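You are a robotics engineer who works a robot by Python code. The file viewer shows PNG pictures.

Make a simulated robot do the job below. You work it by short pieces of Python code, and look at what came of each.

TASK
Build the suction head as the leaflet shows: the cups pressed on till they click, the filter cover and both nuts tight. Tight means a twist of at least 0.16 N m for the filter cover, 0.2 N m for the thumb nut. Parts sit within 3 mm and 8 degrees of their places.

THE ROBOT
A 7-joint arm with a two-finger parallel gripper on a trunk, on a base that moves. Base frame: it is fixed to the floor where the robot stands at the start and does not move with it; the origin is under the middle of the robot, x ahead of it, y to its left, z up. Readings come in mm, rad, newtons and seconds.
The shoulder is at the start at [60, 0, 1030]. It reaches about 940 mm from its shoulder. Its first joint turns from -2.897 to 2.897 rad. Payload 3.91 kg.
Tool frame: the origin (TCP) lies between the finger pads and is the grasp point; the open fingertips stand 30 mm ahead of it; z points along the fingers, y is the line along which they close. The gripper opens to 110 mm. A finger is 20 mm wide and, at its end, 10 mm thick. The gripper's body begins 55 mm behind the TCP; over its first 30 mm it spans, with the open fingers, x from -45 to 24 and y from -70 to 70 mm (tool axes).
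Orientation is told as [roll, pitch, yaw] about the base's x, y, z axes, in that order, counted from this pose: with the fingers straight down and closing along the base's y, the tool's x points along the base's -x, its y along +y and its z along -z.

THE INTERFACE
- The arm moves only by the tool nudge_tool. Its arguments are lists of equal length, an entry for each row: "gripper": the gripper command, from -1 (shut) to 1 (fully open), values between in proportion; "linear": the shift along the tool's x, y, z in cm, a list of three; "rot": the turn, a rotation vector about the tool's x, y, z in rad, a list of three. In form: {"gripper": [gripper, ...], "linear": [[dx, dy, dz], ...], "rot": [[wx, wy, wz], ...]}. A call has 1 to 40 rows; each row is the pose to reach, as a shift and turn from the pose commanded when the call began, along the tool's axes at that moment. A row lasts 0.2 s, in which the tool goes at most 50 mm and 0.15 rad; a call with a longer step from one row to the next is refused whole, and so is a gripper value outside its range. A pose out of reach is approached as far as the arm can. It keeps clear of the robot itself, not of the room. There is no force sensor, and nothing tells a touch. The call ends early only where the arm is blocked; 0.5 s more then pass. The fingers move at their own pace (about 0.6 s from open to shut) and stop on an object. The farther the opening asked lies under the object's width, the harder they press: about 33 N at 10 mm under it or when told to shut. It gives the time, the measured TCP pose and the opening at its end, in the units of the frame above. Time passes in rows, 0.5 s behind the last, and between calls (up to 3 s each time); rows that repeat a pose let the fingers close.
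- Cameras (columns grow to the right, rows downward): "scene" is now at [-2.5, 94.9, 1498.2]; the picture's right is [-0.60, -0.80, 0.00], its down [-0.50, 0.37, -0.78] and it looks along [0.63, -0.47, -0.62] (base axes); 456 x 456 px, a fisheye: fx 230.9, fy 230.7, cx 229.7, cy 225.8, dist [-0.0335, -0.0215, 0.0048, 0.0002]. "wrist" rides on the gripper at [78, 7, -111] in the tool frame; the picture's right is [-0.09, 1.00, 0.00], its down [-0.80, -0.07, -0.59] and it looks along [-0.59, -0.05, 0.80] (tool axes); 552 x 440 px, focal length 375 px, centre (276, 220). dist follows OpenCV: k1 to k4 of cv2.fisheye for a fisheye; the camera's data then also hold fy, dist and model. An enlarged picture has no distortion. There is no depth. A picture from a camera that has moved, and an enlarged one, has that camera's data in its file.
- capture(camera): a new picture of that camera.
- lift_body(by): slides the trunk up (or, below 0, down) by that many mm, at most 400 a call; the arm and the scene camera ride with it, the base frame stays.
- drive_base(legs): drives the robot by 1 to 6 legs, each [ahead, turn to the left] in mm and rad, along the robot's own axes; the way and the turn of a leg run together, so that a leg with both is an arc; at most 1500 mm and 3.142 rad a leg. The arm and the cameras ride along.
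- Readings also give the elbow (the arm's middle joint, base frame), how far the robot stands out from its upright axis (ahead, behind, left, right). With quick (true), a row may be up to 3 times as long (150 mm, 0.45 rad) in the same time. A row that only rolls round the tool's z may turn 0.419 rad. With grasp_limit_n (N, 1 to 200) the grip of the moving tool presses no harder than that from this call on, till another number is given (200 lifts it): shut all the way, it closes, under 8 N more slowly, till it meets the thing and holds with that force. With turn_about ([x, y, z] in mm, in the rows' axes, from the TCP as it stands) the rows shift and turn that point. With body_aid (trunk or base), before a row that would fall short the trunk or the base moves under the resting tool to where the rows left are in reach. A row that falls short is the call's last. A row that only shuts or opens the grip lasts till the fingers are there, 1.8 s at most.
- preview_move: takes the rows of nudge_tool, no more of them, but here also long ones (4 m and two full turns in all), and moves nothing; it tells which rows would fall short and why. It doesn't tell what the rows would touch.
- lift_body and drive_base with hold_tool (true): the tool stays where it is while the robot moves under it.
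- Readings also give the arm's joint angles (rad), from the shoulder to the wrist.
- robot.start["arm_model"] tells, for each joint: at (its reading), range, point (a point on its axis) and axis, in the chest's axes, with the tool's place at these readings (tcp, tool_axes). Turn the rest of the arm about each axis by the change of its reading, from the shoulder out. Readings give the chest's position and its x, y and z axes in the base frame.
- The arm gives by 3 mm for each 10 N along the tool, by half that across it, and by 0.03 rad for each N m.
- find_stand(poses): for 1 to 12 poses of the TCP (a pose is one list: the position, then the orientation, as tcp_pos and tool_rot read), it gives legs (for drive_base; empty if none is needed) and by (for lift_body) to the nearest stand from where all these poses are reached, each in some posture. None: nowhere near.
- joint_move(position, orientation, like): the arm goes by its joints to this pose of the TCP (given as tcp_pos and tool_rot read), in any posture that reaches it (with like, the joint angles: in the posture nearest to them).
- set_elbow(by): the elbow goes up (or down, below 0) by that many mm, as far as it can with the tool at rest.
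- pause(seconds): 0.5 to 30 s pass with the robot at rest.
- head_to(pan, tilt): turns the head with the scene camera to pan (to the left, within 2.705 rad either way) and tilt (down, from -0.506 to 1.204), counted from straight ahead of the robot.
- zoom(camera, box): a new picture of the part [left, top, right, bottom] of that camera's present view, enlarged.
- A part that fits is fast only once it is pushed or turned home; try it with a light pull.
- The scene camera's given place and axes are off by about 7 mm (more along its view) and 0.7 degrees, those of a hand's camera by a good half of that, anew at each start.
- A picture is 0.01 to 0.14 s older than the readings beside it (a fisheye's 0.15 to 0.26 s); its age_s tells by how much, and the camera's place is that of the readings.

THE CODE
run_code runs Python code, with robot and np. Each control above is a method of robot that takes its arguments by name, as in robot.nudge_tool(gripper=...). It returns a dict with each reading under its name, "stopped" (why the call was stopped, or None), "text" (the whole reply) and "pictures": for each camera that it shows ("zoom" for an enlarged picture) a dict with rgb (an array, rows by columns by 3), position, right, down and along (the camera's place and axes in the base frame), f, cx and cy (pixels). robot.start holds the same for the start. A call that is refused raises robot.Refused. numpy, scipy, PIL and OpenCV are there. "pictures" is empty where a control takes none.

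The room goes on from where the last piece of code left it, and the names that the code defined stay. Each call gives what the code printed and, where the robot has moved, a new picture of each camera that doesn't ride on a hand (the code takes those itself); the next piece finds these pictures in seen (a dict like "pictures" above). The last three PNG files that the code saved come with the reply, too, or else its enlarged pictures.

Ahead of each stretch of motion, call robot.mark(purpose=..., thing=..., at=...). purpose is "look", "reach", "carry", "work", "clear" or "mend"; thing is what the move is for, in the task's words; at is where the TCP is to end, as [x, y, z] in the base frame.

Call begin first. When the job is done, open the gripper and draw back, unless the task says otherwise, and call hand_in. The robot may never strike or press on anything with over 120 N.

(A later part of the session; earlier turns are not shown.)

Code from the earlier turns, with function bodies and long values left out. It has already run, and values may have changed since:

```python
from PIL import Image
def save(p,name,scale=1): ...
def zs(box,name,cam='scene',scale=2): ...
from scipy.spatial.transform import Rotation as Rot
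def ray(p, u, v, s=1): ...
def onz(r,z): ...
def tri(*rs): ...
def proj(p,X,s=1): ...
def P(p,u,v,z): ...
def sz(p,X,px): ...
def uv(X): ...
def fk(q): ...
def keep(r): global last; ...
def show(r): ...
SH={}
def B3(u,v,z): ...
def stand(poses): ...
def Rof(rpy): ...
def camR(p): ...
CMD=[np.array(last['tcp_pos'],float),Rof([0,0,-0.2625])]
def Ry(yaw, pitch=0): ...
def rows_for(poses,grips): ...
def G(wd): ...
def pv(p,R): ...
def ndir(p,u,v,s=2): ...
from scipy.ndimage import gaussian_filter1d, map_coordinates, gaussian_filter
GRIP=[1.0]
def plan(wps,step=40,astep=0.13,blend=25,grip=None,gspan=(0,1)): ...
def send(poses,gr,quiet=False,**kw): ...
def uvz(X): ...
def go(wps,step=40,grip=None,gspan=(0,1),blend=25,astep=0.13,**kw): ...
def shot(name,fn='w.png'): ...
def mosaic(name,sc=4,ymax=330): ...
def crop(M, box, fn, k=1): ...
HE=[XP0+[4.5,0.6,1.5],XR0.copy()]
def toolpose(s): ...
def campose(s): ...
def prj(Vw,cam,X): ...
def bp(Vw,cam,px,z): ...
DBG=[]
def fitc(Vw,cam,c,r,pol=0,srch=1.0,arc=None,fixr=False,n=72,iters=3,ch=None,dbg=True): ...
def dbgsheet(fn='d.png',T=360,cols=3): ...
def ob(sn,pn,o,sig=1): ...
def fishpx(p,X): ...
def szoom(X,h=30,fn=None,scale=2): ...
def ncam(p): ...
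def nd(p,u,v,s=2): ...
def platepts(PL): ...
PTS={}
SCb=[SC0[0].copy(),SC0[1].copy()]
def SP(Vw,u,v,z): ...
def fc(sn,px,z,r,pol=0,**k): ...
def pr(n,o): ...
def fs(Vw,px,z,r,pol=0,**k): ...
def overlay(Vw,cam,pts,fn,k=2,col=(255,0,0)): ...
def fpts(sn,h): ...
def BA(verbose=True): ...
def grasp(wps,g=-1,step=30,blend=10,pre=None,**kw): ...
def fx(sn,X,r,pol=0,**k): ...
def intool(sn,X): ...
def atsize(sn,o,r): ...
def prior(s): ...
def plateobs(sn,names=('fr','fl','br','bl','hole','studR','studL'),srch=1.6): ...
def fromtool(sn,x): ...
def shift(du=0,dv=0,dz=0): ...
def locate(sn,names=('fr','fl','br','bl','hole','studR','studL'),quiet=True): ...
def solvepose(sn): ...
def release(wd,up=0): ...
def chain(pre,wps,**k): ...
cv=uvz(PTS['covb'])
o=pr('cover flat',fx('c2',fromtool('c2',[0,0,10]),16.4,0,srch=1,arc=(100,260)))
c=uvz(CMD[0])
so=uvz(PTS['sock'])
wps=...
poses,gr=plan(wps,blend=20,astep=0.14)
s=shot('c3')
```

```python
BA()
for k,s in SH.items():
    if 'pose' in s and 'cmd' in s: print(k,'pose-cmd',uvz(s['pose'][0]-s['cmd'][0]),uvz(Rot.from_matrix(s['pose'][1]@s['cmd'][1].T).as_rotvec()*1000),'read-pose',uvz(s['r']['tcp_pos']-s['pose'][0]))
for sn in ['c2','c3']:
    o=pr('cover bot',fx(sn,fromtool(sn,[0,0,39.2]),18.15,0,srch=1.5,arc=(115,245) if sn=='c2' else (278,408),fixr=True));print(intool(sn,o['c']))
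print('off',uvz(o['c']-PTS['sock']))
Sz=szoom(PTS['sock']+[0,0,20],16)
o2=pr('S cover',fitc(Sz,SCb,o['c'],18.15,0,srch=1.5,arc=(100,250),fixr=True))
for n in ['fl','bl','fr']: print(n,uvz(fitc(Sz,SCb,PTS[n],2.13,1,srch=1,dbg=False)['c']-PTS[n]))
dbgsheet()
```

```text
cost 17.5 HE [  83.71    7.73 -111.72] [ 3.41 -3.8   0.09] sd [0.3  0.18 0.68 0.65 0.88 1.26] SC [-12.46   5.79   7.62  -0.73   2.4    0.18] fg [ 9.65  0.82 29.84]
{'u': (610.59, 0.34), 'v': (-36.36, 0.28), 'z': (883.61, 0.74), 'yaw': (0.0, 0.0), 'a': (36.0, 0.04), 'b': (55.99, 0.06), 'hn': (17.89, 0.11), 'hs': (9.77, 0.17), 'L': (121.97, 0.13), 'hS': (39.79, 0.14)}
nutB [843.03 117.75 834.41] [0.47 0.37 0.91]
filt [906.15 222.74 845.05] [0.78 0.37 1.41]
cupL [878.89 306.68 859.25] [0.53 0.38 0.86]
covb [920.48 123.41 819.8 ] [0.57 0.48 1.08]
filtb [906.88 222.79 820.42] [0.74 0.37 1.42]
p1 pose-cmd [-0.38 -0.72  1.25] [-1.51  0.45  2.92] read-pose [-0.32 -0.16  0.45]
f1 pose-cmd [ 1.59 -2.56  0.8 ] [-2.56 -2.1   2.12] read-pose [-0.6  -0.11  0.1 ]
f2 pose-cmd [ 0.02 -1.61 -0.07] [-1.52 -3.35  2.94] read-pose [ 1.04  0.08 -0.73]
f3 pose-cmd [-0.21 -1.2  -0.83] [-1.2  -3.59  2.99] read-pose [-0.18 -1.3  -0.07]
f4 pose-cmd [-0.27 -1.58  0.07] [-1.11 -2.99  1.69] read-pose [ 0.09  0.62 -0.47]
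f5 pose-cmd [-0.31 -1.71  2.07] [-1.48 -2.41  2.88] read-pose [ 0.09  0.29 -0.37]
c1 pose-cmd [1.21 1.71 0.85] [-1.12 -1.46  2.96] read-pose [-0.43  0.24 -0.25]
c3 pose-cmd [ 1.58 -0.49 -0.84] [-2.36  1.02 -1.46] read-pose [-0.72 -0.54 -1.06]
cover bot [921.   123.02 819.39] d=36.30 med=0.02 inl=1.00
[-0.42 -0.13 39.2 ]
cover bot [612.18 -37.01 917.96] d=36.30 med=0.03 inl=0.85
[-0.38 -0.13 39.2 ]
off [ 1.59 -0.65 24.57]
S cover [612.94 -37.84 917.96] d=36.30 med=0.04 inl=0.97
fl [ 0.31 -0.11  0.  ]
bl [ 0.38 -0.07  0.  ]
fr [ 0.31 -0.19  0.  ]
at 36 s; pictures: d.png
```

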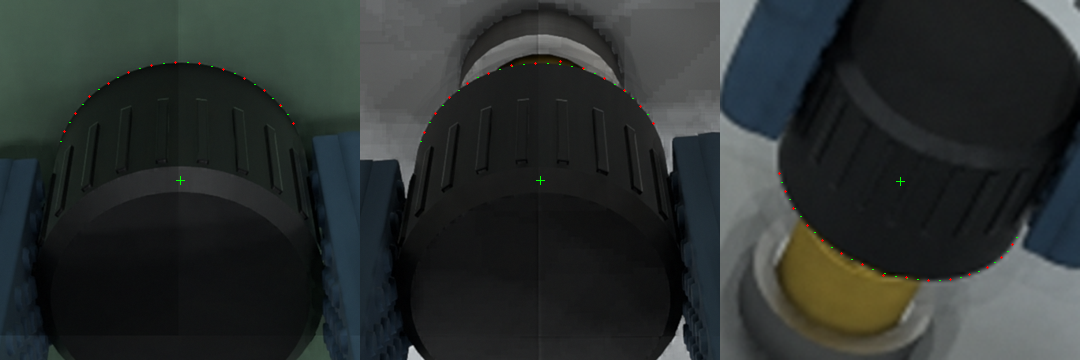

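```python
R=CMD[1].copy()
send([(shift(-1.7,.85,-4),R),(shift(-1.8,.9,-12),R),(shift(-1.8,.9,-19),R),(shift(-1.8,.9,-22),R)],[-1]*4)
s=shot('c4',None);M=mosaic('c4');locate('c4',('fr','br','bl','studL'))
COV=np.array([-0.4,-0.13,39.1])
cb=fromtool('c4',COV);print('off',uvz(cb-PTS['sock']))
Sz=szoom(PTS['sock']+[0,0,10],16,'b.png')
o2=fitc(Sz,SCb,cb,18.15,0,srch=1.5,arc=(100,250),fixr=True,dbg=False);print('scene',uvz(o2['c']-PTS['sock']))
for n in ['fl','bl','fr']: print(n,uvz(fitc(Sz,SCb,PTS[n],2.13,1,srch=1,dbg=False)['c']-PTS[n]))
```

```text
t 37.4 cmd [609.17 -35.76 936.  ] err [ 0.45  1.2  -0.4 ] rot mrad [-1.6  1.5 -3. ] w 35.2 q [-0.087, -0.021, 0.002, 2.269, -0.002, 0.894, -2.754] trunk 949.2
c4 fr [573.96 -92.19 901.5 ] d=4.30 med=0.01 inl=1.00
c4 br [646.06 -92.18 901.5 ] d=4.33 med=0.01 inl=1.00
c4 bl [646.06  19.99 901.5 ] d=4.31 med=0.01 inl=1.00
c4 studL [609.99  86.07 923.41] d=3.99 med=0.01 inl=1.00
c4 n 4 cost 0.4 pose [609.62 -35.42 935.55] pose-cmd [ 0.44  0.34 -0.45] [-1.91  1.48 -2.76]
off [-1.38  1.1   3.07]
scene [0.13 0.62 3.07]
fl [ 0.4  -0.11  0.  ]
bl [ 0.53 -0.06  0.  ]
fr [ 0.46 -0.18  0.  ]
at 37 s; pictures: scene, b.png
```

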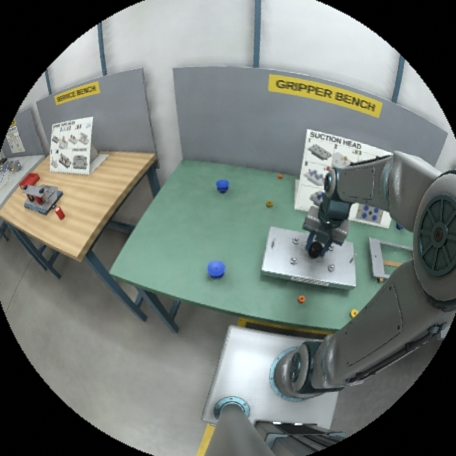

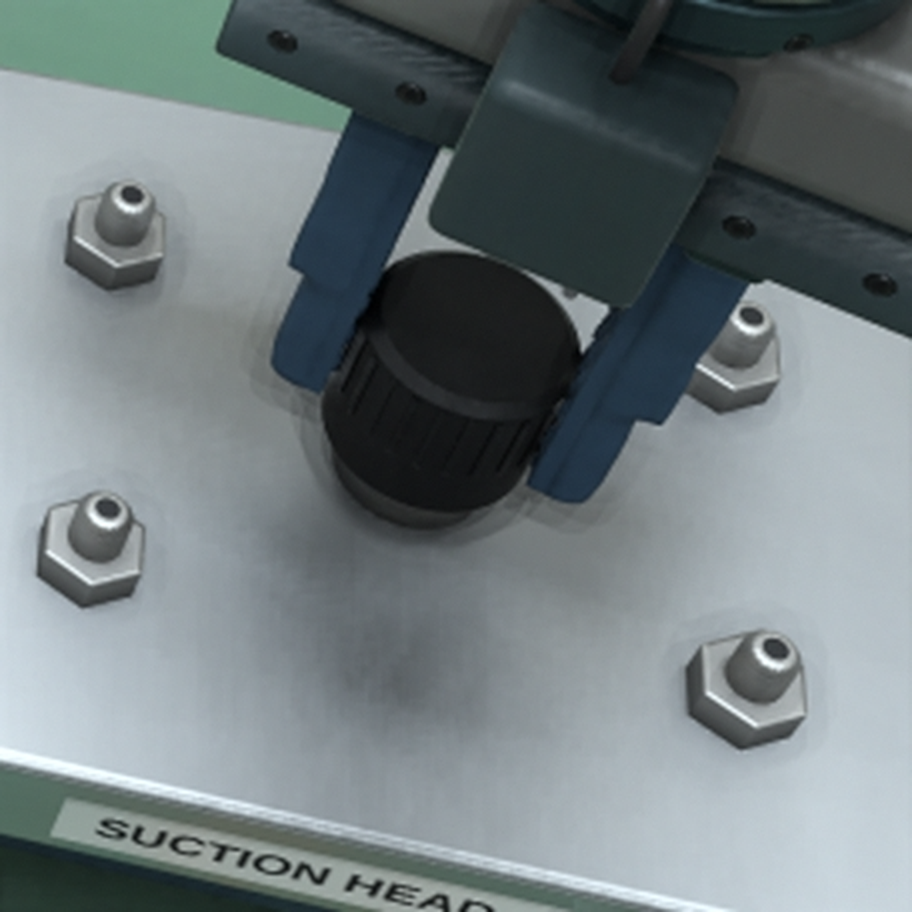

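```python
COV=np.array([-0.1,-0.1,38.5])
send([(shift(.95,-1,-1),R),(shift(.95,-1,-3),R),(shift(.95,-1,-6),R),(shift(.95,-1,-9),R),(shift(.95,-1,-9.5),R)],[-1]*5)
s=shot('c5',None);M=mosaic('c5');locate('c5',('fr','br','bl','studL'))
cb=fromtool('c5',COV);print('off',uvz(cb-PTS['sock']))
Sz=szoom(PTS['sock']+[0,0,10],16,'b.png')
crop(M,[400,220,720,500],'a.png',1.5)
```

```text
t 38.5 cmd [610.12 -36.76 926.5 ] err [-0.62  2.27  0.  ] rot mrad [-1.6  1.5 -5. ] w 35.2 q [-0.086, -0.003, 0.0, 2.279, 0.0, 0.867, -2.758] trunk 949.2
c5 fr [573.13 -91.68 901.5 ] d=4.31 med=0.01 inl=1.00
c5 br [645.32 -91.73 901.5 ] d=4.33 med=0.00 inl=1.00
c5 bl [645.45  20.46 901.5 ] d=4.32 med=0.01 inl=1.00
c5 studL [609.45  86.58 923.41] d=4.02 med=0.01 inl=1.00
c5 n 4 cost 2.5 pose [610.72 -36.42 926.91] pose-cmd [0.59 0.35 0.41] [-1.51  1.67 -3.13]
off [-0.01  0.01 -4.98]
at 39 s; pictures: scene, b.png, a.png
```

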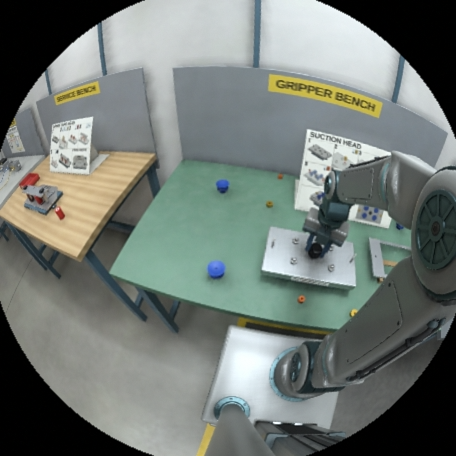

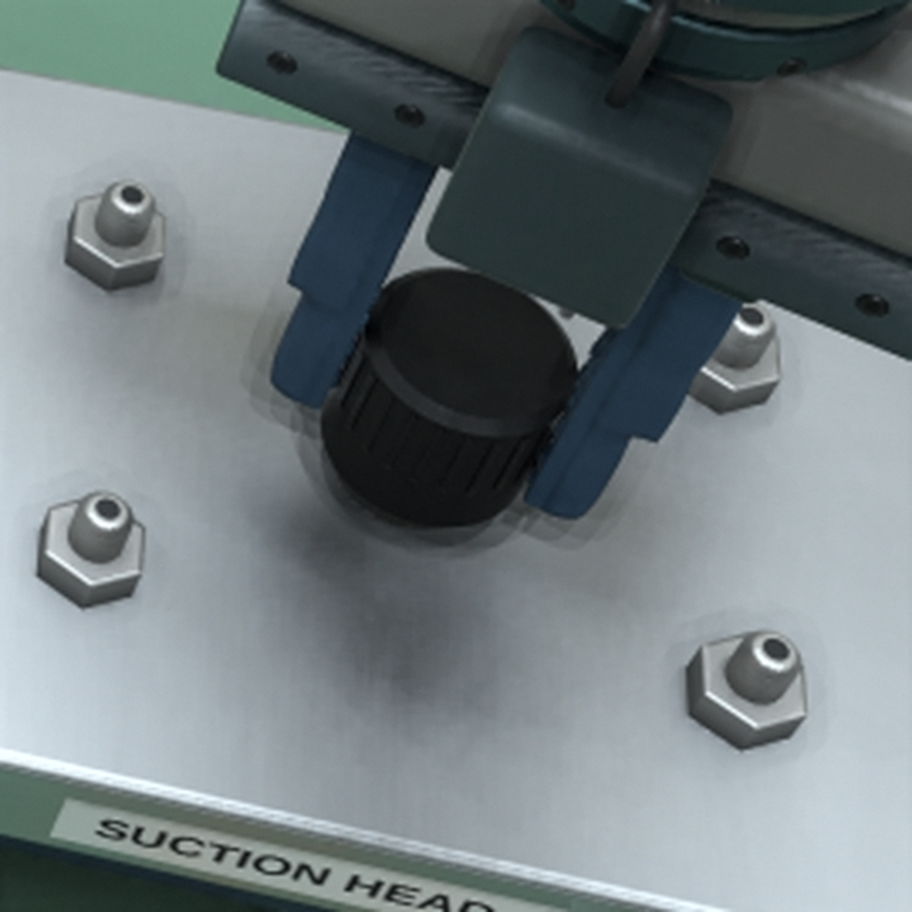

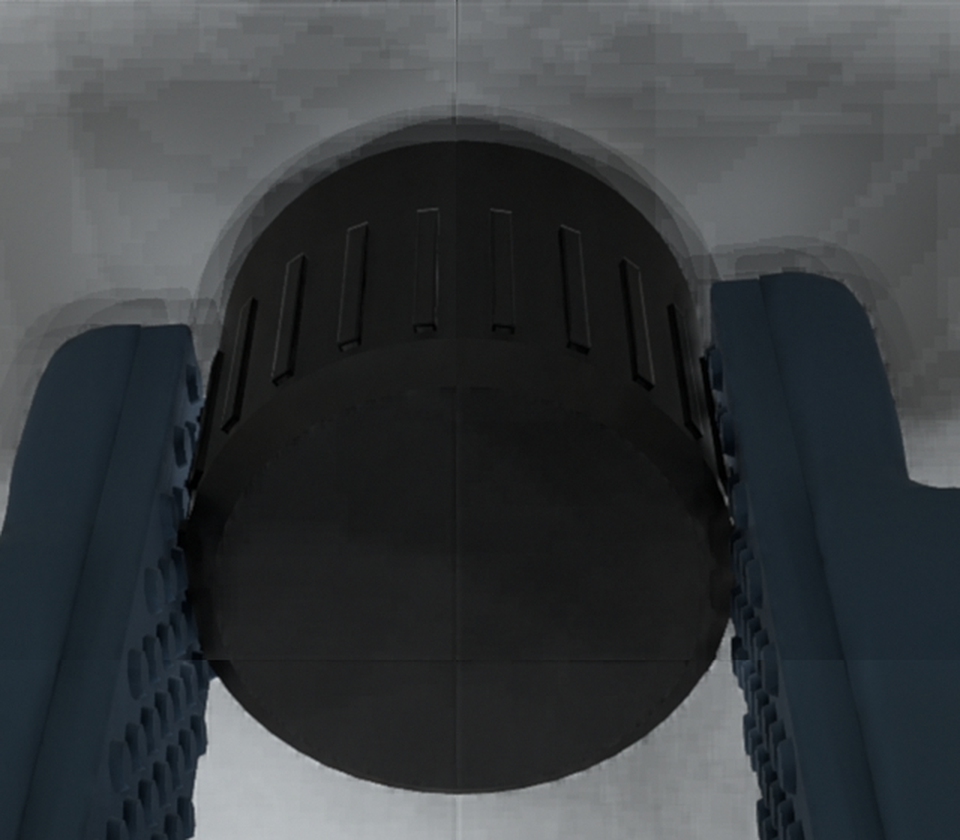

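```python
def Rz(a): return Rot.from_euler('z',a).as_matrix()
def turn(ang,dz,pre=0,step=0.14,**kw):
    n=int(np.ceil(abs(ang)/step));R=CMD[1].copy()
    poses=[(shift(0,0,-pre),R)] if pre else []
    poses+=[(shift(0,0,-pre-dz*(i+1)/n),Rz(-ang*(i+1)/n)@R) for i in range(n)]
    return send(poses,[GRIP[0]]*len(poses),**kw)
def ring(sn,c,r,a0=-60,a1=60,n=481):
    """brightness round a circle fixed in the tool frame (0 = toward the camera)"""
    s=SH[sn];a=np.radians(np.linspace(a0,a1,n));X=np.array(c)+r*np.c_[np.cos(a),np.sin(a),0*a]
    px=prj(s['M'],(HE[0],HE[1]),X)-.5;im=s['M']['rgb'].astype(float).mean(-1)
    return map_coordinates(im,[px[:,1],px[:,0]],order=1)
robot.mark(purpose='work',thing='filter cover',at=list(shift(0,0,-5)))
turn(3.2,1.3,pre=1.8,grasp_limit_n=20)
s=shot('c6',None);M=mosaic('c6');locate('c6',('fr','fl','br','bl','studL','studR'))
cb=fromtool('c6',COV);print('off',uvz(cb-PTS['sock']))
crop(M,[400,220,720,500],'a.png',1.5)
```

```text
t 43.7 cmd [610.12 -36.76 923.4 ] err [0.51 1.55 2.3 ] rot mrad [-4.2 -2.7  8. ] w 35.3 q [-0.079, -0.003, 0.009, 2.283, -0.005, 0.86, 0.438] trunk 949.2
c6 fr [574.68 -91.63 901.5 ] d=4.31 med=0.01 inl=1.00
c6 fl [574.84  20.26 901.5 ] d=4.32 med=0.00 inl=1.00
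rejected br [647.59 -91.73 901.5 ] d=2.80 med=0.13 inl=0.59
c6 bl [646.75  20.16 901.5 ] d=4.30 med=0.01 inl=1.00
rejected studR [ 610.56 -157.57  923.41] d=4.03 med=0.09 inl=0.63
c6 n 3 cost 1.2 pose [610.45 -36.16 926.13] pose-cmd [0.33 0.6  2.73] [-4.12 -3.1   8.53]
off [ 0.04 -0.09 -5.75]
at 44 s; pictures: scene, a.png
```

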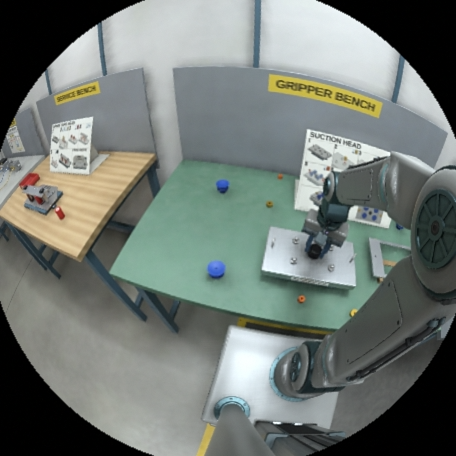

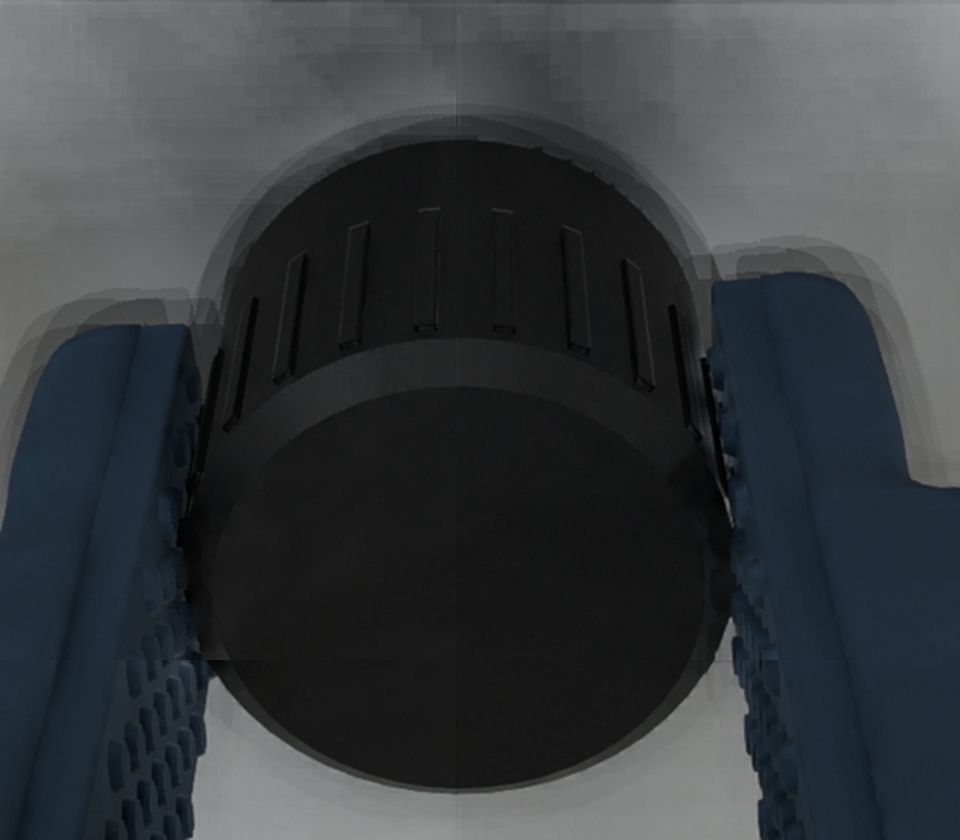

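```python
turn(2.45,0.2)
s=shot('c7',None);M=mosaic('c7');locate('c7',('fr','fl','br','bl','studL','studR'))
cb=fromtool('c7',COV);print('off',uvz(cb-PTS['sock']))
crop(M,[400,220,720,500],'a.png',1.5)
```

```text
t 47.6 cmd [610.12 -36.76 923.2 ] err [0.29 0.45 2.5 ] rot mrad [-0.7  1.9  3. ] w 35.3 q [-0.077, -0.002, 0.009, 2.283, 0.0, 0.862, 2.883] trunk 949.2
rejected fr [574.69 -92.58 901.5 ] d=4.11 med=0.18 inl=0.54
c7 fl [574.17  19.6  901.5 ] d=4.28 med=0.01 inl=1.00
c7 br [645.94 -92.49 901.5 ] d=4.32 med=0.01 inl=1.00
c7 bl [646.11  19.51 901.5 ] d=4.32 med=0.00 inl=1.00
c7 n 3 cost 1.3 pose [610.68 -36.41 925.53] pose-cmd [0.56 0.36 2.33] [-0.47  1.79  4.77]
off [-0.11 -0.01 -6.35]
at 48 s; pictures: scene, a.png
```

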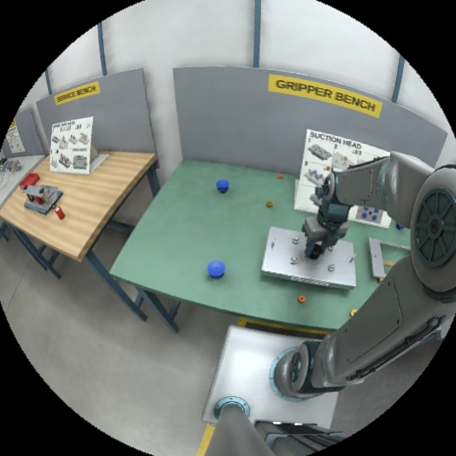

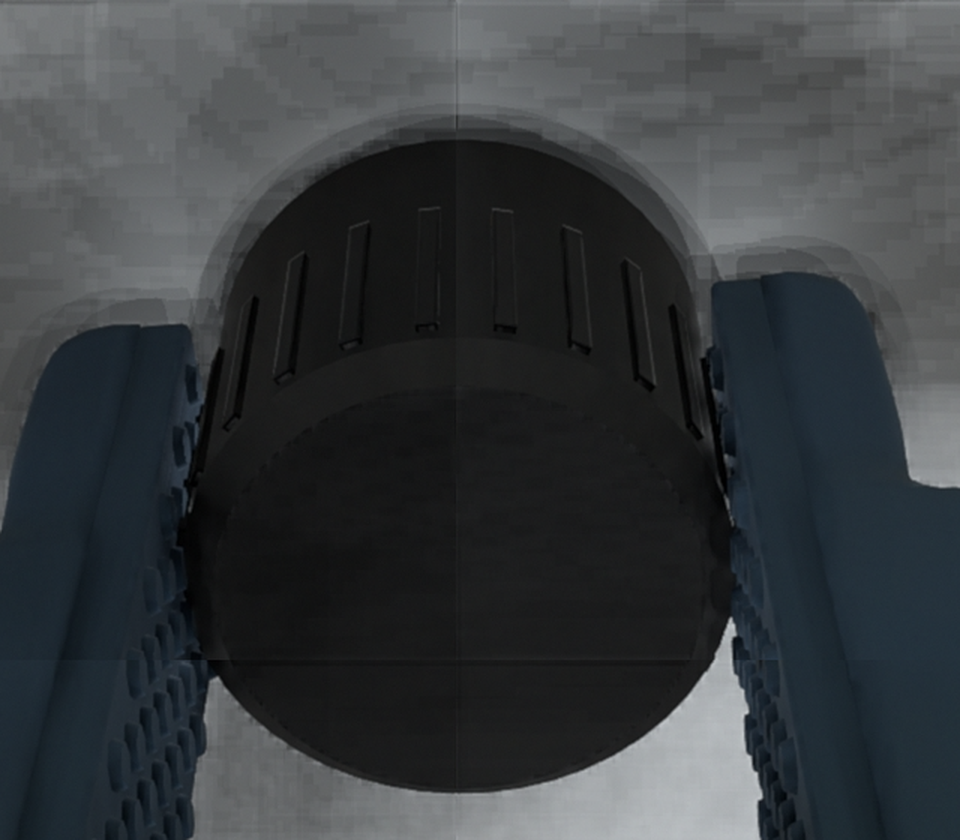

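```python
def regrip(ang,wd,up,press=0.8):
    R=CMD[1].copy();p=shift(0,0,up);n=int(np.ceil(ang/0.41))
    poses=[(p,R),(p,R)];gr=[-1,G(wd)]
    poses+=[(p,Rz(ang*(i+1)/n)@R) for i in range(n)];gr+=[G(wd)]*n
    poses+=[poses[-1],poses[-1]];gr+=[G(wd),-1]
    return send(poses,gr)
def spin(ang,press=0.0,step=0.25):
    R=CMD[1].copy();p=shift(0,0,-press);n=int(np.ceil(ang/step))
    poses=([(p,R)] if press else [])+[(p,Rz(-ang*(i+1)/n)@R) for i in range(n)]
    return send(poses,[-1]*len(poses))
def look_cover(sn,fn='a.png'):
    s=shot(sn,None);M=mosaic(sn);locate(sn,('fr','fl','br','bl','studL','studR'))
    crop(M,[440,250,680,380],fn,2)
robot.mark(purpose='work',thing='filter cover',at=list(shift(0,0,1)))
regrip(5.65,48,2.3)
look_cover('c8','a.png')
spin(1.9,press=1.2)
look_cover('c9','b.png')
```

```text
t 52.2 cmd [610.12 -36.76 925.5 ] err [-0.05  0.56 -0.2 ] rot mrad [-1.3  2.5 -3. ] w 36.5 q [-0.08, -0.002, 0.005, 2.283, -0.002, 0.862, -2.758] trunk 949.2
c8 fr [574.03 -92.67 901.5 ] d=4.30 med=0.01 inl=1.00
rejected fl [574.98  20.2  901.5 ] d=4.27 med=0.22 inl=0.47
c8 br [646.06 -92.6  901.5 ] d=4.33 med=0.01 inl=1.00
c8 bl [646.02  19.27 901.5 ] d=4.30 med=0.01 inl=1.00
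c8 studL [610.11  84.98 923.41] d=4.00 med=0.01 inl=1.00
c8 n 4 cost 2.0 pose [610.37 -36.33 925.16] pose-cmd [ 0.25  0.44 -0.34] [-1.6   2.33 -2.02]
t 54.4 cmd [610.12 -36.76 924.3 ] err [0.85 0.7  1.6 ] rot mrad [ 2.4 -1.7 -1. ] w 36.1 q [-0.077, 0.0, 0.009, 2.285, 0.002, 0.857, -0.862] trunk 949.2
c9 fr [574.48 -92.06 901.5 ] d=4.34 med=0.00 inl=1.00
c9 fl [574.51  20.31 901.5 ] d=4.31 med=0.01 inl=1.00
c9 br [646.69 -92.08 901.5 ] d=4.33 med=0.01 inl=1.00
rejected bl [645.71  18.39 901.5 ] d=4.96 med=0.19 inl=0.51
c9 n 3 cost 0.3 pose [610.66 -36.12 924.67] pose-cmd [0.54 0.65 0.37] [ 2.07 -0.6  -1.18]
at 54 s; pictures: scene, a.png, b.png
```

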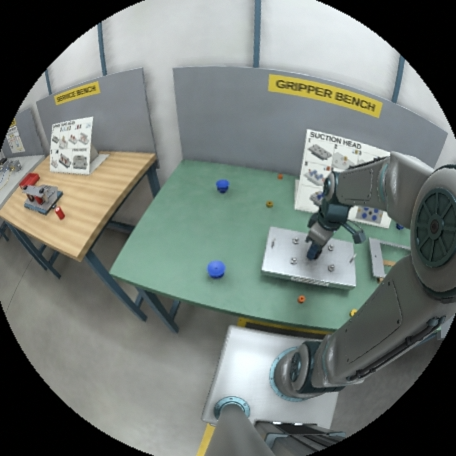

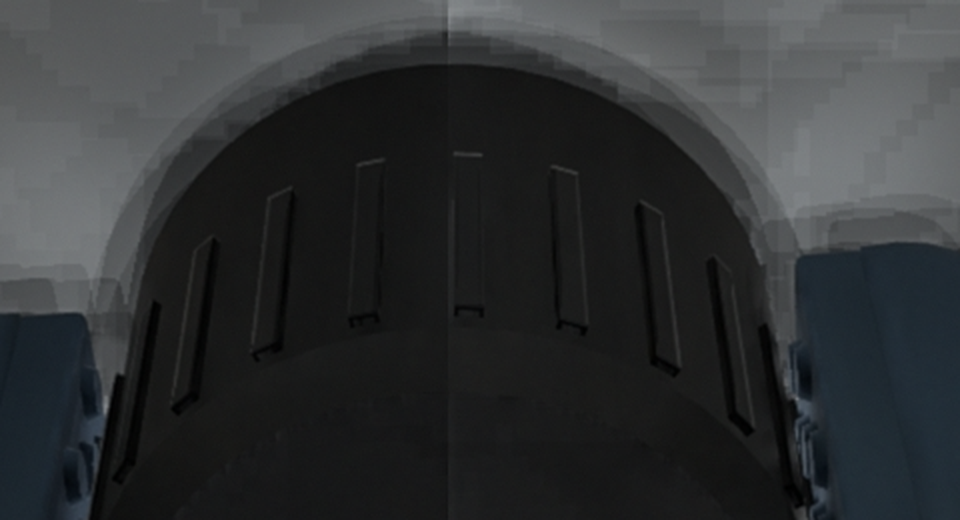

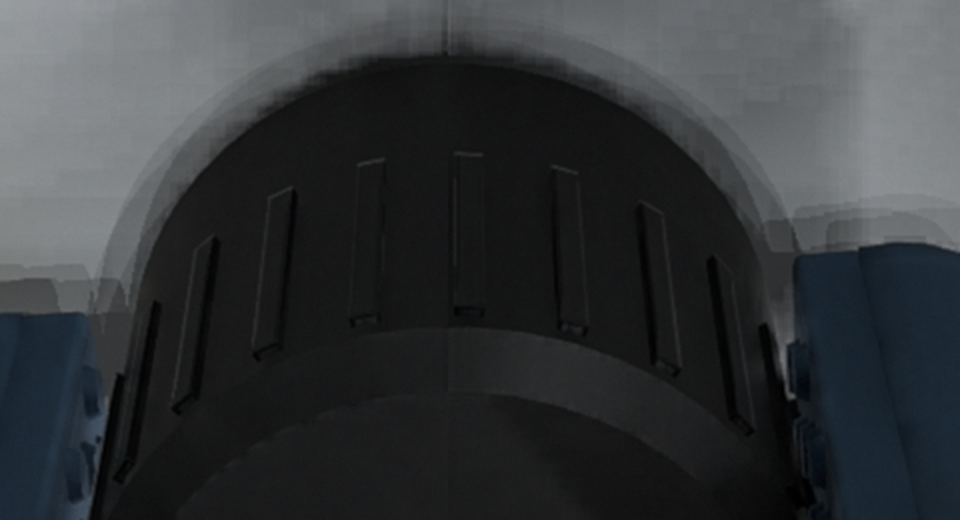

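```python
spin(1.9,press=0.4)
look_cover('c10','b.png')
```

```text
t 56.7 cmd [610.12 -36.76 923.9 ] err [0.78 0.17 1.5 ] rot mrad [-1.4  0.2 -8. ] w 36.1 q [-0.073, 0.0, 0.012, 2.286, -0.002, 0.855, 1.051] trunk 949.2
c10 fr [574.49 -93.04 901.5 ] d=4.34 med=0.01 inl=1.00
c10 fl [574.48  19.79 901.5 ] d=4.36 med=0.01 inl=1.00
rejected br [646.88 -92.63 901.5 ] d=4.56 med=0.19 inl=0.54
c10 bl [647.02  19.82 901.5 ] d=4.35 med=0.01 inl=1.00
c10 n 3 cost 1.1 pose [610.81 -36.48 924.23] pose-cmd [0.69 0.28 0.33] [-0.96 -0.86 -8.21]
at 57 s; pictures: scene, b.png
```

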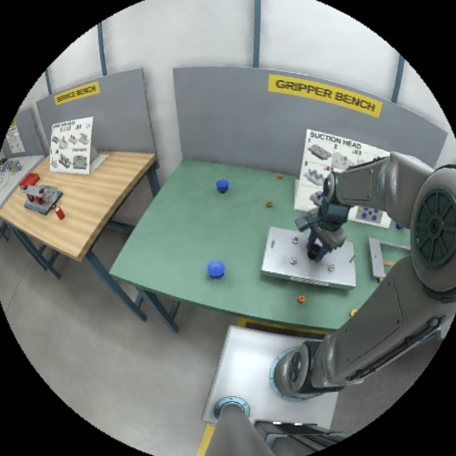

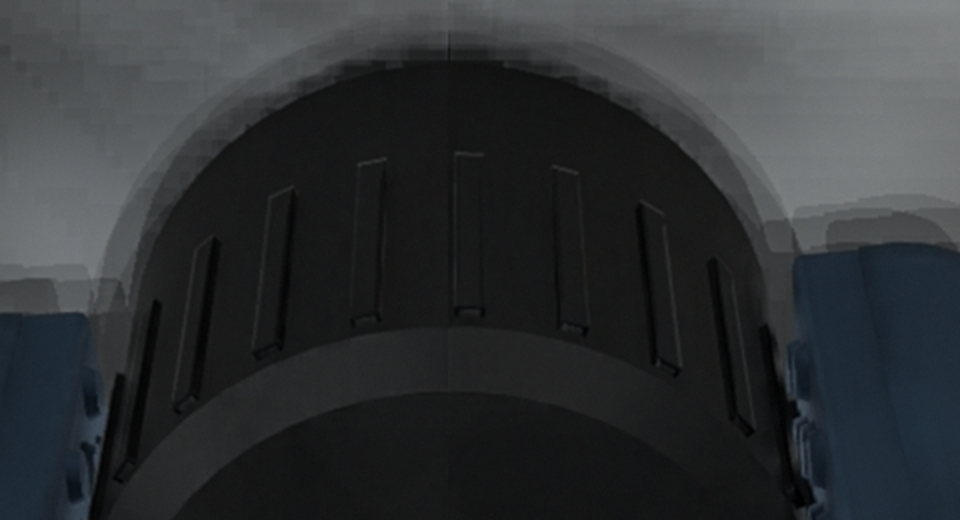

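```python
spin(1.85,press=0.4)
look_cover('c11','b.png')
```

```text
t 58.9 cmd [610.12 -36.76 923.5 ] err [-0.32  0.8   0.5 ] rot mrad [-0.1  3.2 -7. ] w 36.1 q [-0.072, 0.002, 0.016, 2.285, -0.002, 0.857, 2.897] trunk 949.2
rejected fr [575.83 -91.82 901.5 ] d=3.98 med=0.21 inl=0.47
c11 fl [574.23  19.09 901.5 ] d=4.28 med=0.01 inl=1.00
c11 br [646.08 -92.74 901.5 ] d=4.31 med=0.01 inl=1.00
c11 bl [646.09  19.1  901.5 ] d=4.32 med=0.01 inl=1.00
c11 n 3 cost 0.7 pose [610.41 -36.46 923.76] pose-cmd [0.29 0.3  0.26] [-1.66  2.07 -5.77]
at 59 s; pictures: scene, b.png
```

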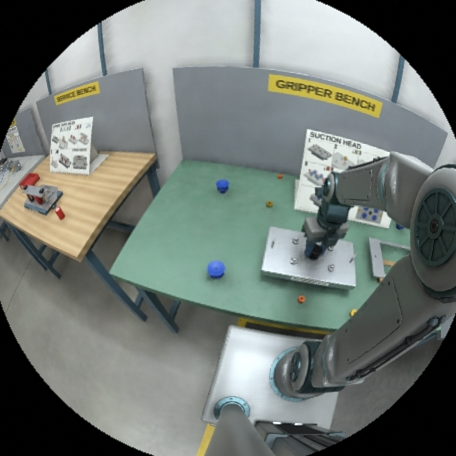

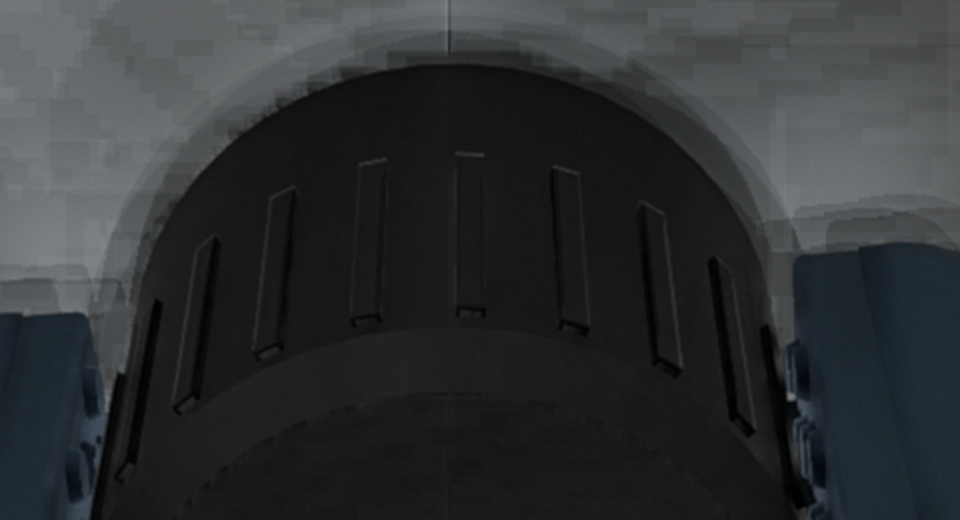

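```python
regrip(5.65,48,0.5)
look_cover('c12','a.png')
spin(1.9,press=1.0)
look_cover('c13','b.png')
```

```text
t 63.4 cmd [610.12 -36.76 924.  ] err [-0.62  1.13  0.4 ] rot mrad [ 0.3  1.  -3. ] w 36.5 q [-0.063, 0.0, 0.023, 2.286, 0.0, 0.859, -2.759] trunk 949.2
c12 fr [574.32 -92.14 901.5 ] d=4.29 med=0.01 inl=1.00
rejected fl [575.18  21.69 901.5 ] d=2.88 med=0.19 inl=0.51
c12 br [646.21 -92.12 901.5 ] d=4.32 med=0.00 inl=1.00
c12 bl [646.18  19.74 901.5 ] d=4.30 med=0.00 inl=1.00
c12 studL [610.25  85.5  923.41] d=4.00 med=0.01 inl=1.00
c12 n 4 cost 0.6 pose [610.1  -36.26 924.22] pose-cmd [-0.02  0.51  0.22] [-0.49  1.3  -2.83]
t 65.6 cmd [610.12 -36.76 923.  ] err [-0.24  1.65  0.3 ] rot mrad [-1.2 -1.6 -1. ] w 36.5 q [-0.065, 0.002, 0.023, 2.285, 0.0, 0.853, -0.859] trunk 949.2
c13 fr [573.83 -91.52 901.5 ] d=4.33 med=0.00 inl=1.00
c13 fl [573.77  20.53 901.5 ] d=4.29 med=0.01 inl=1.00
c13 br [645.88 -91.48 901.5 ] d=4.32 med=0.01 inl=1.00
rejected bl [646.75  19.34 901.5 ] d=4.81 med=0.21 inl=0.46
c13 n 3 cost 1.4 pose [610.82 -35.85 923.74] pose-cmd [0.7  0.92 0.74] [-0.09 -0.74 -1.08]
at 66 s; pictures: scene, a.png, b.png
```

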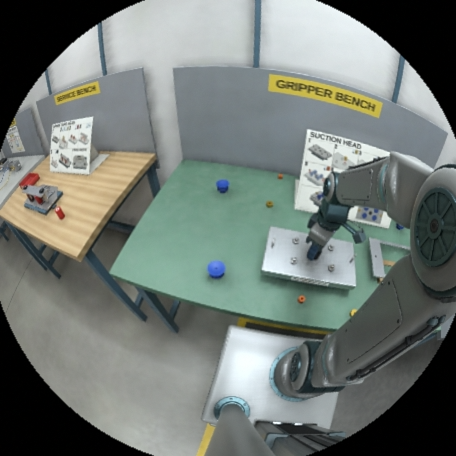

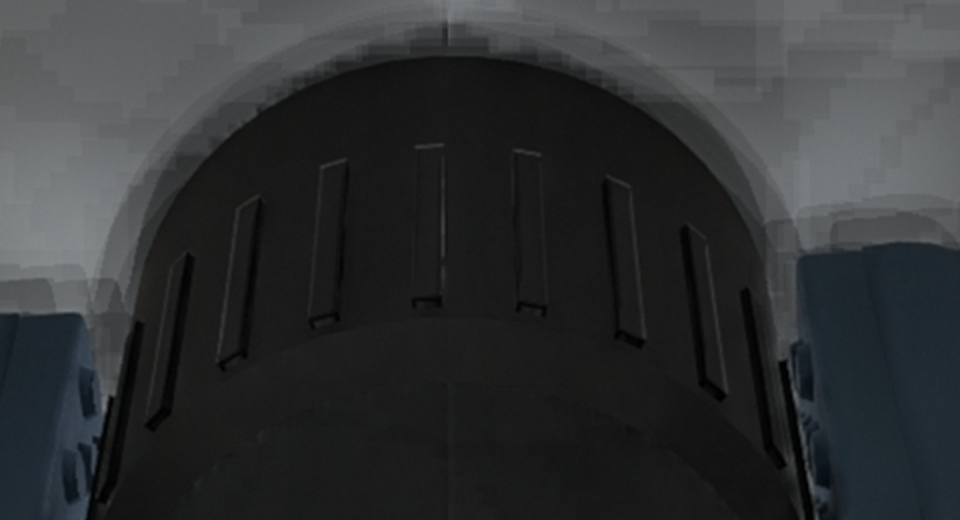

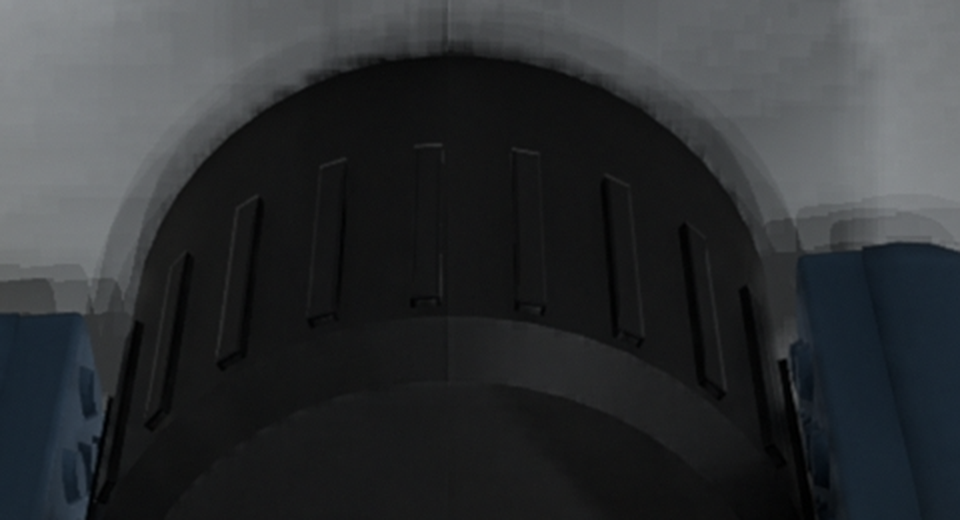

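```python
spin(1.9,press=0.3)
look_cover('c14','b.png')
```

```text
t 67.8 cmd [610.12 -36.76 922.7 ] err [ 1.13  0.06 -0.6 ] rot mrad [-0.6  0.8 -2. ] w 36.5 q [-0.059, 0.002, 0.024, 2.286, -0.002, 0.852, 1.04] trunk 949.2
c14 fr [574.54 -91.21 901.5 ] d=4.28 med=0.01 inl=1.00
c14 fl [574.53  20.04 901.5 ] d=4.31 med=0.00 inl=1.00
rejected br [646.42 -93.13 901.5 ] d=4.82 med=0.15 inl=0.57
c14 bl [646.08  20.06 901.5 ] d=4.29 med=0.01 inl=1.00
c14 n 3 cost 0.9 pose [610.95 -36.72 923.31] pose-cmd [0.83 0.05 0.61] [-0.39 -1.31 -1.6 ]
at 68 s; pictures: scene, b.png
```

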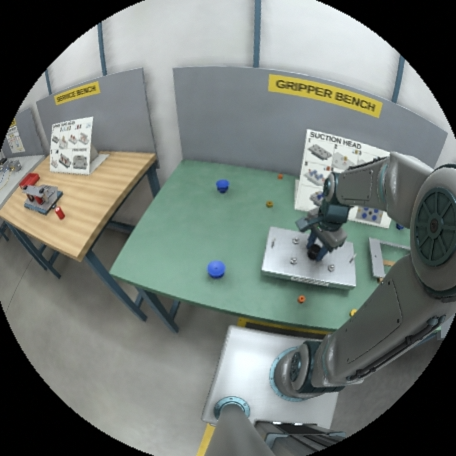

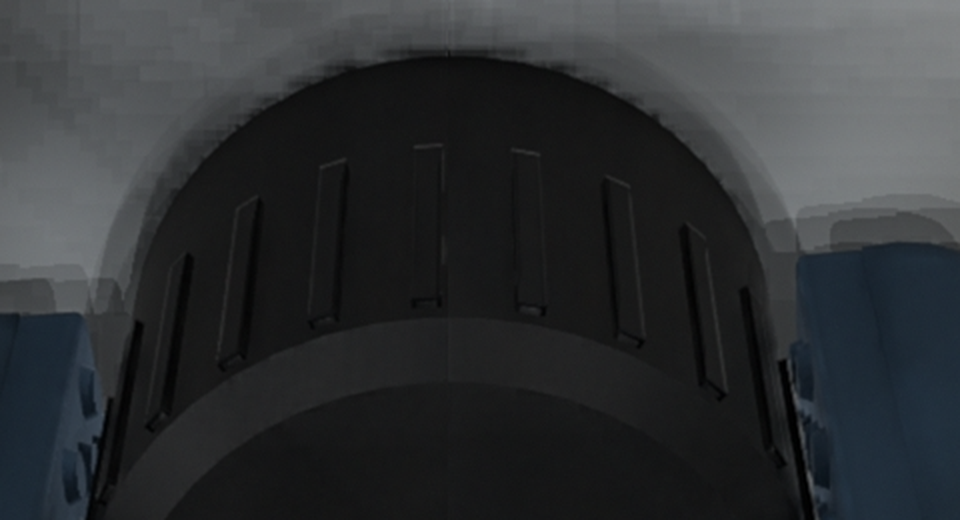

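```python
spin(1.85,press=0.3)
look_cover('c15','b.png')
```

```text
t 70.0 cmd [610.12 -36.76 922.4 ] err [-1.02  0.71  1.  ] rot mrad [-2.9  2.2  0. ] w 36.5 q [-0.063, 0.003, 0.023, 2.286, -0.003, 0.855, 2.892] trunk 949.2
rejected fr [574.26 -92.14 901.5 ] d=3.70 med=0.27 inl=0.43
c15 fl [573.42  19.8  901.5 ] d=4.30 med=0.01 inl=1.00
c15 br [645.63 -92.71 901.5 ] d=4.34 med=0.01 inl=1.00
c15 bl [645.67  19.8  901.5 ] d=4.34 med=0.00 inl=1.00
c15 n 3 cost 1.2 pose [610.22 -36.53 922.87] pose-cmd [0.1  0.23 0.47] [-3.12  2.56  1.05]
at 70 s; pictures: scene, b.png
```

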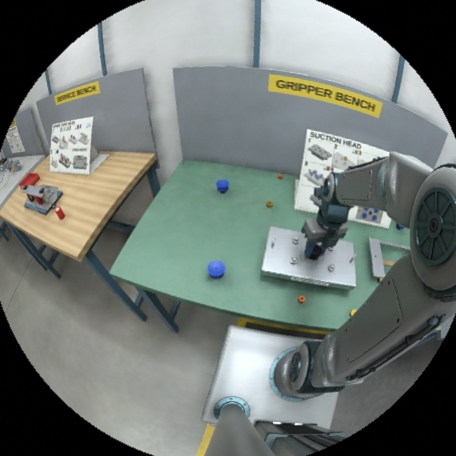

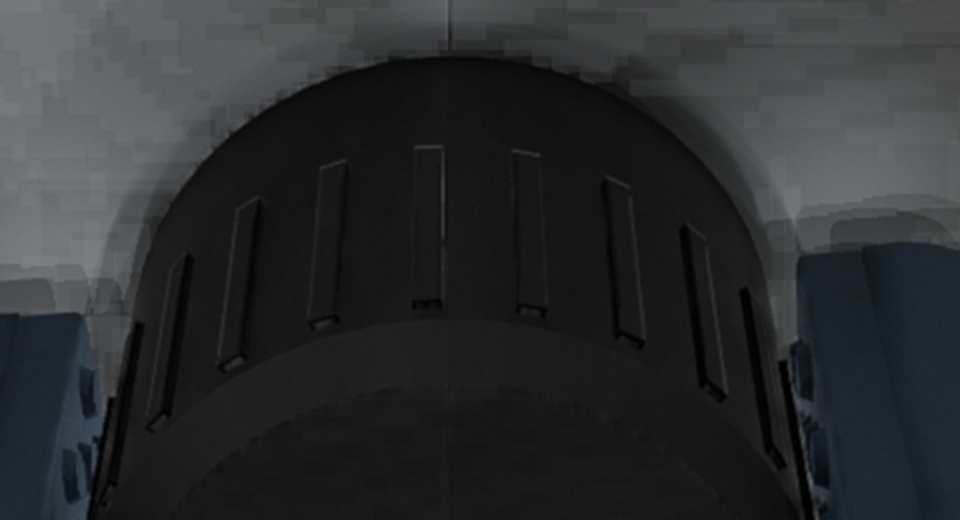

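```python
regrip(5.65,48,0.4)
look_cover('c16','a.png')
spin(2.2,press=0.8,step=0.22)
look_cover('c17','b.png')
```

```text
t 74.6 cmd [610.12 -36.76 922.8 ] err [-0.57  0.94  1.  ] rot mrad [-3.5  2.1 -6. ] w 36.4 q [-0.052, 0.002, 0.035, 2.286, -0.003, 0.853, -2.754] trunk 949.2
c16 fr [573.57 -91.75 901.5 ] d=4.30 med=0.01 inl=1.00
rejected fl [575.95  20.2  901.5 ] d=4.71 med=0.21 inl=0.48
c16 br [645.6  -91.82 901.5 ] d=4.32 med=0.00 inl=1.00
c16 bl [645.75  20.13 901.5 ] d=4.31 med=0.01 inl=1.00
rejected studL [609.88  86.1  923.41] d=3.99 med=0.02 inl=0.85
c16 n 3 cost 1.9 pose [610.69 -36.38 923.32] pose-cmd [0.57 0.38 0.52] [-3.29  0.73 -3.38]
t 77.3 cmd [610.12 -36.76 922.  ] err [-0.07  0.25  1.4 ] rot mrad [ 0.1 -5.  12. ] w 35.9 q [-0.056, 0.002, 0.03, 2.29, 0.0, 0.848, -0.572] trunk 949.2
c17 fr [574.86 -92.48 901.5 ] d=4.35 med=0.00 inl=1.00
c17 fl [574.74  20.1  901.5 ] d=4.32 med=0.01 inl=1.00
c17 br [647.29 -92.4  901.5 ] d=4.33 med=0.01 inl=1.00
rejected bl [646.22  18.52 901.5 ] d=4.57 med=0.19 inl=0.52
c17 n 3 cost 1.1 pose [610.32 -36.41 922.32] pose-cmd [0.19 0.35 0.32] [ 0.13 -2.54 12.09]
at 77 s; pictures: scene, a.png, b.png
```

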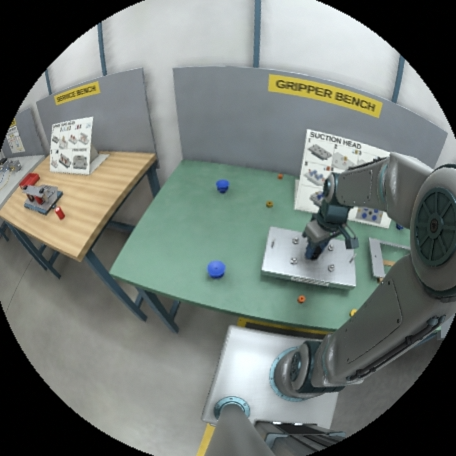

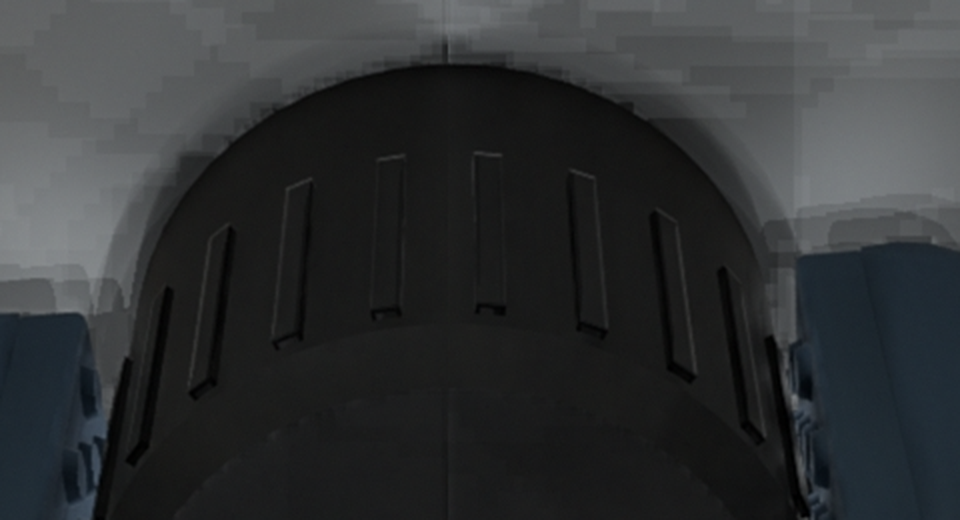

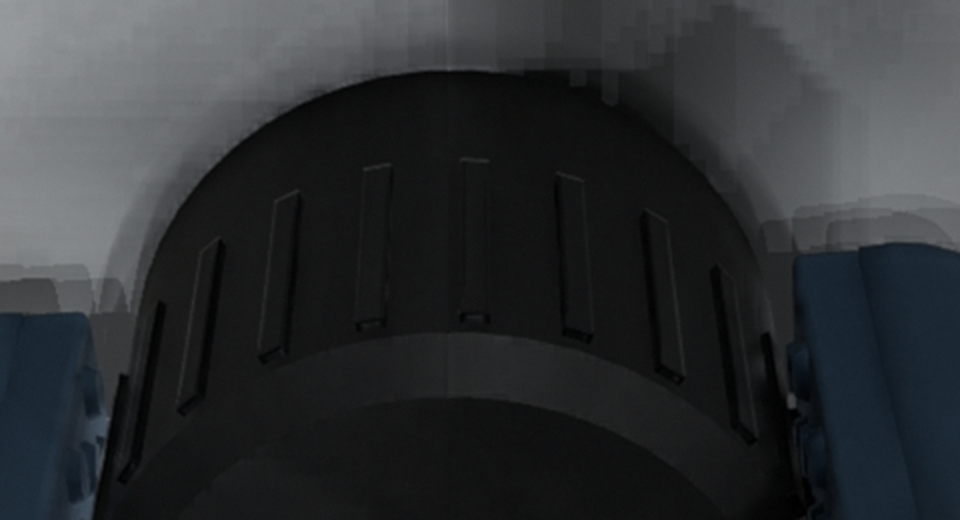

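```python
spin(0.45,step=0.12)
look_cover('c18','b.png')
```

```text
t 78.8 cmd [610.12 -36.76 922.  ] err [0.32 0.35 1.3 ] rot mrad [-3.1  0.4  8. ] w 35.5 q [-0.056, 0.003, 0.03, 2.288, -0.002, 0.85, -0.119] trunk 949.2
c18 fr [574.55 -93.46 901.5 ] d=4.34 med=0.00 inl=1.00
c18 fl [574.38  18.96 901.5 ] d=4.33 med=0.01 inl=1.00
c18 br [646.77 -93.34 901.5 ] d=4.32 med=0.01 inl=1.00
rejected bl [647.38  19.84 901.5 ] d=3.45 med=0.18 inl=0.54
c18 n 3 cost 1.9 pose [610.71 -36.19 922.2 ] pose-cmd [0.59 0.57 0.2 ] [-2.06  0.78  8.14]
at 79 s; pictures: scene, b.png
```

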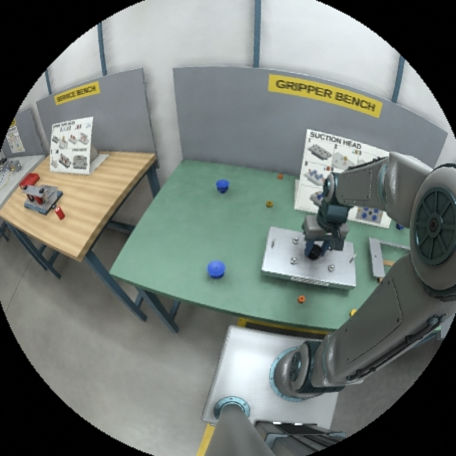

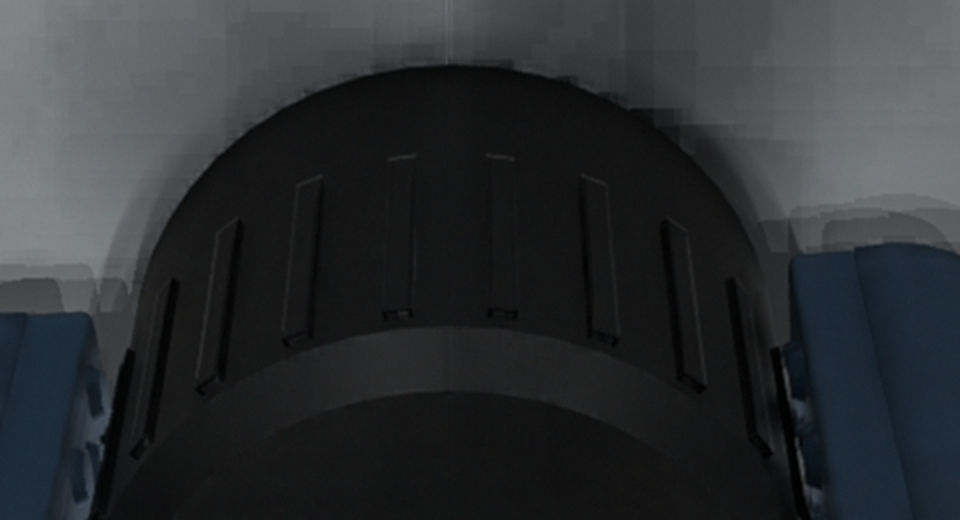

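```python
R=CMD[1].copy();p=CMD[0].copy()
send([(p,Rz(-0.02)@R),(p,Rz(-0.08)@R),(p,Rz(-0.14)@R),(p,Rz(-0.2)@R)],[-1]*4,grasp_limit_n=30)
look_cover('c19','a.png')
robot.mark(purpose='clear',thing='filter cover',at=list(shift(0,0,60)))
send(*release(72),grasp_limit_n=200)
look_cover('c20','b.png')
for n,X in [('cupF',B3(520,215,859)),('cupR',B3(870,-455,859)),('cup4',B3(820,-555,859))]:
    globals()['S'+n]=szoom(X,18)
Image.fromarray(np.hstack([ScupF['rgb'],ScupR['rgb'],Scup4['rgb']])).save('c.png')
```

```text
t 80.0 cmd [610.12 -36.76 922.  ] err [-0.38  0.27  1.3 ] rot mrad [2. 0. 9.] w 36.0 q [-0.058, 0.003, 0.028, 2.288, -0.002, 0.852, 0.079] trunk 949.2
c19 fr [574.84 -92.23 901.5 ] d=4.34 med=0.00 inl=1.00
c19 fl [575.    20.48 901.5 ] d=4.36 med=0.00 inl=1.00
rejected br [647.78 -91.7  901.5 ] d=5.82 med=0.14 inl=0.60
c19 bl [647.57  20.44 901.5 ] d=4.33 med=0.01 inl=1.00
c19 n 3 cost 2.3 pose [610.04 -36.29 922.19] pose-cmd [-0.09  0.47  0.19] [ 0.43  0.6  10.8 ]
t 80.5 cmd [610.12 -36.76 922.  ] err [-0.38  0.27  1.2 ] rot mrad [-1.  1.  3.] w 72.0 q [-0.058, 0.003, 0.028, 2.288, 0.0, 0.852, 0.087] trunk 949.2
c20 fr [574.13 -93.08 901.5 ] d=4.36 med=0.00 inl=1.00
c20 fl [574.12  19.81 901.5 ] d=4.36 med=0.00 inl=1.00
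rejected br [648.24 -92.33 901.5 ] d=4.93 med=0.12 inl=0.64
rejected bl [646.92  17.39 901.5 ] d=4.09 med=0.16 inl=0.56
c20 n 2 cost 1.7 pose [610.05 -36.24 922.14] pose-cmd [-0.07  0.53  0.14] [-0.77  0.79  2.59]
at 81 s; pictures: scene, a.png, b.png, c.png
```

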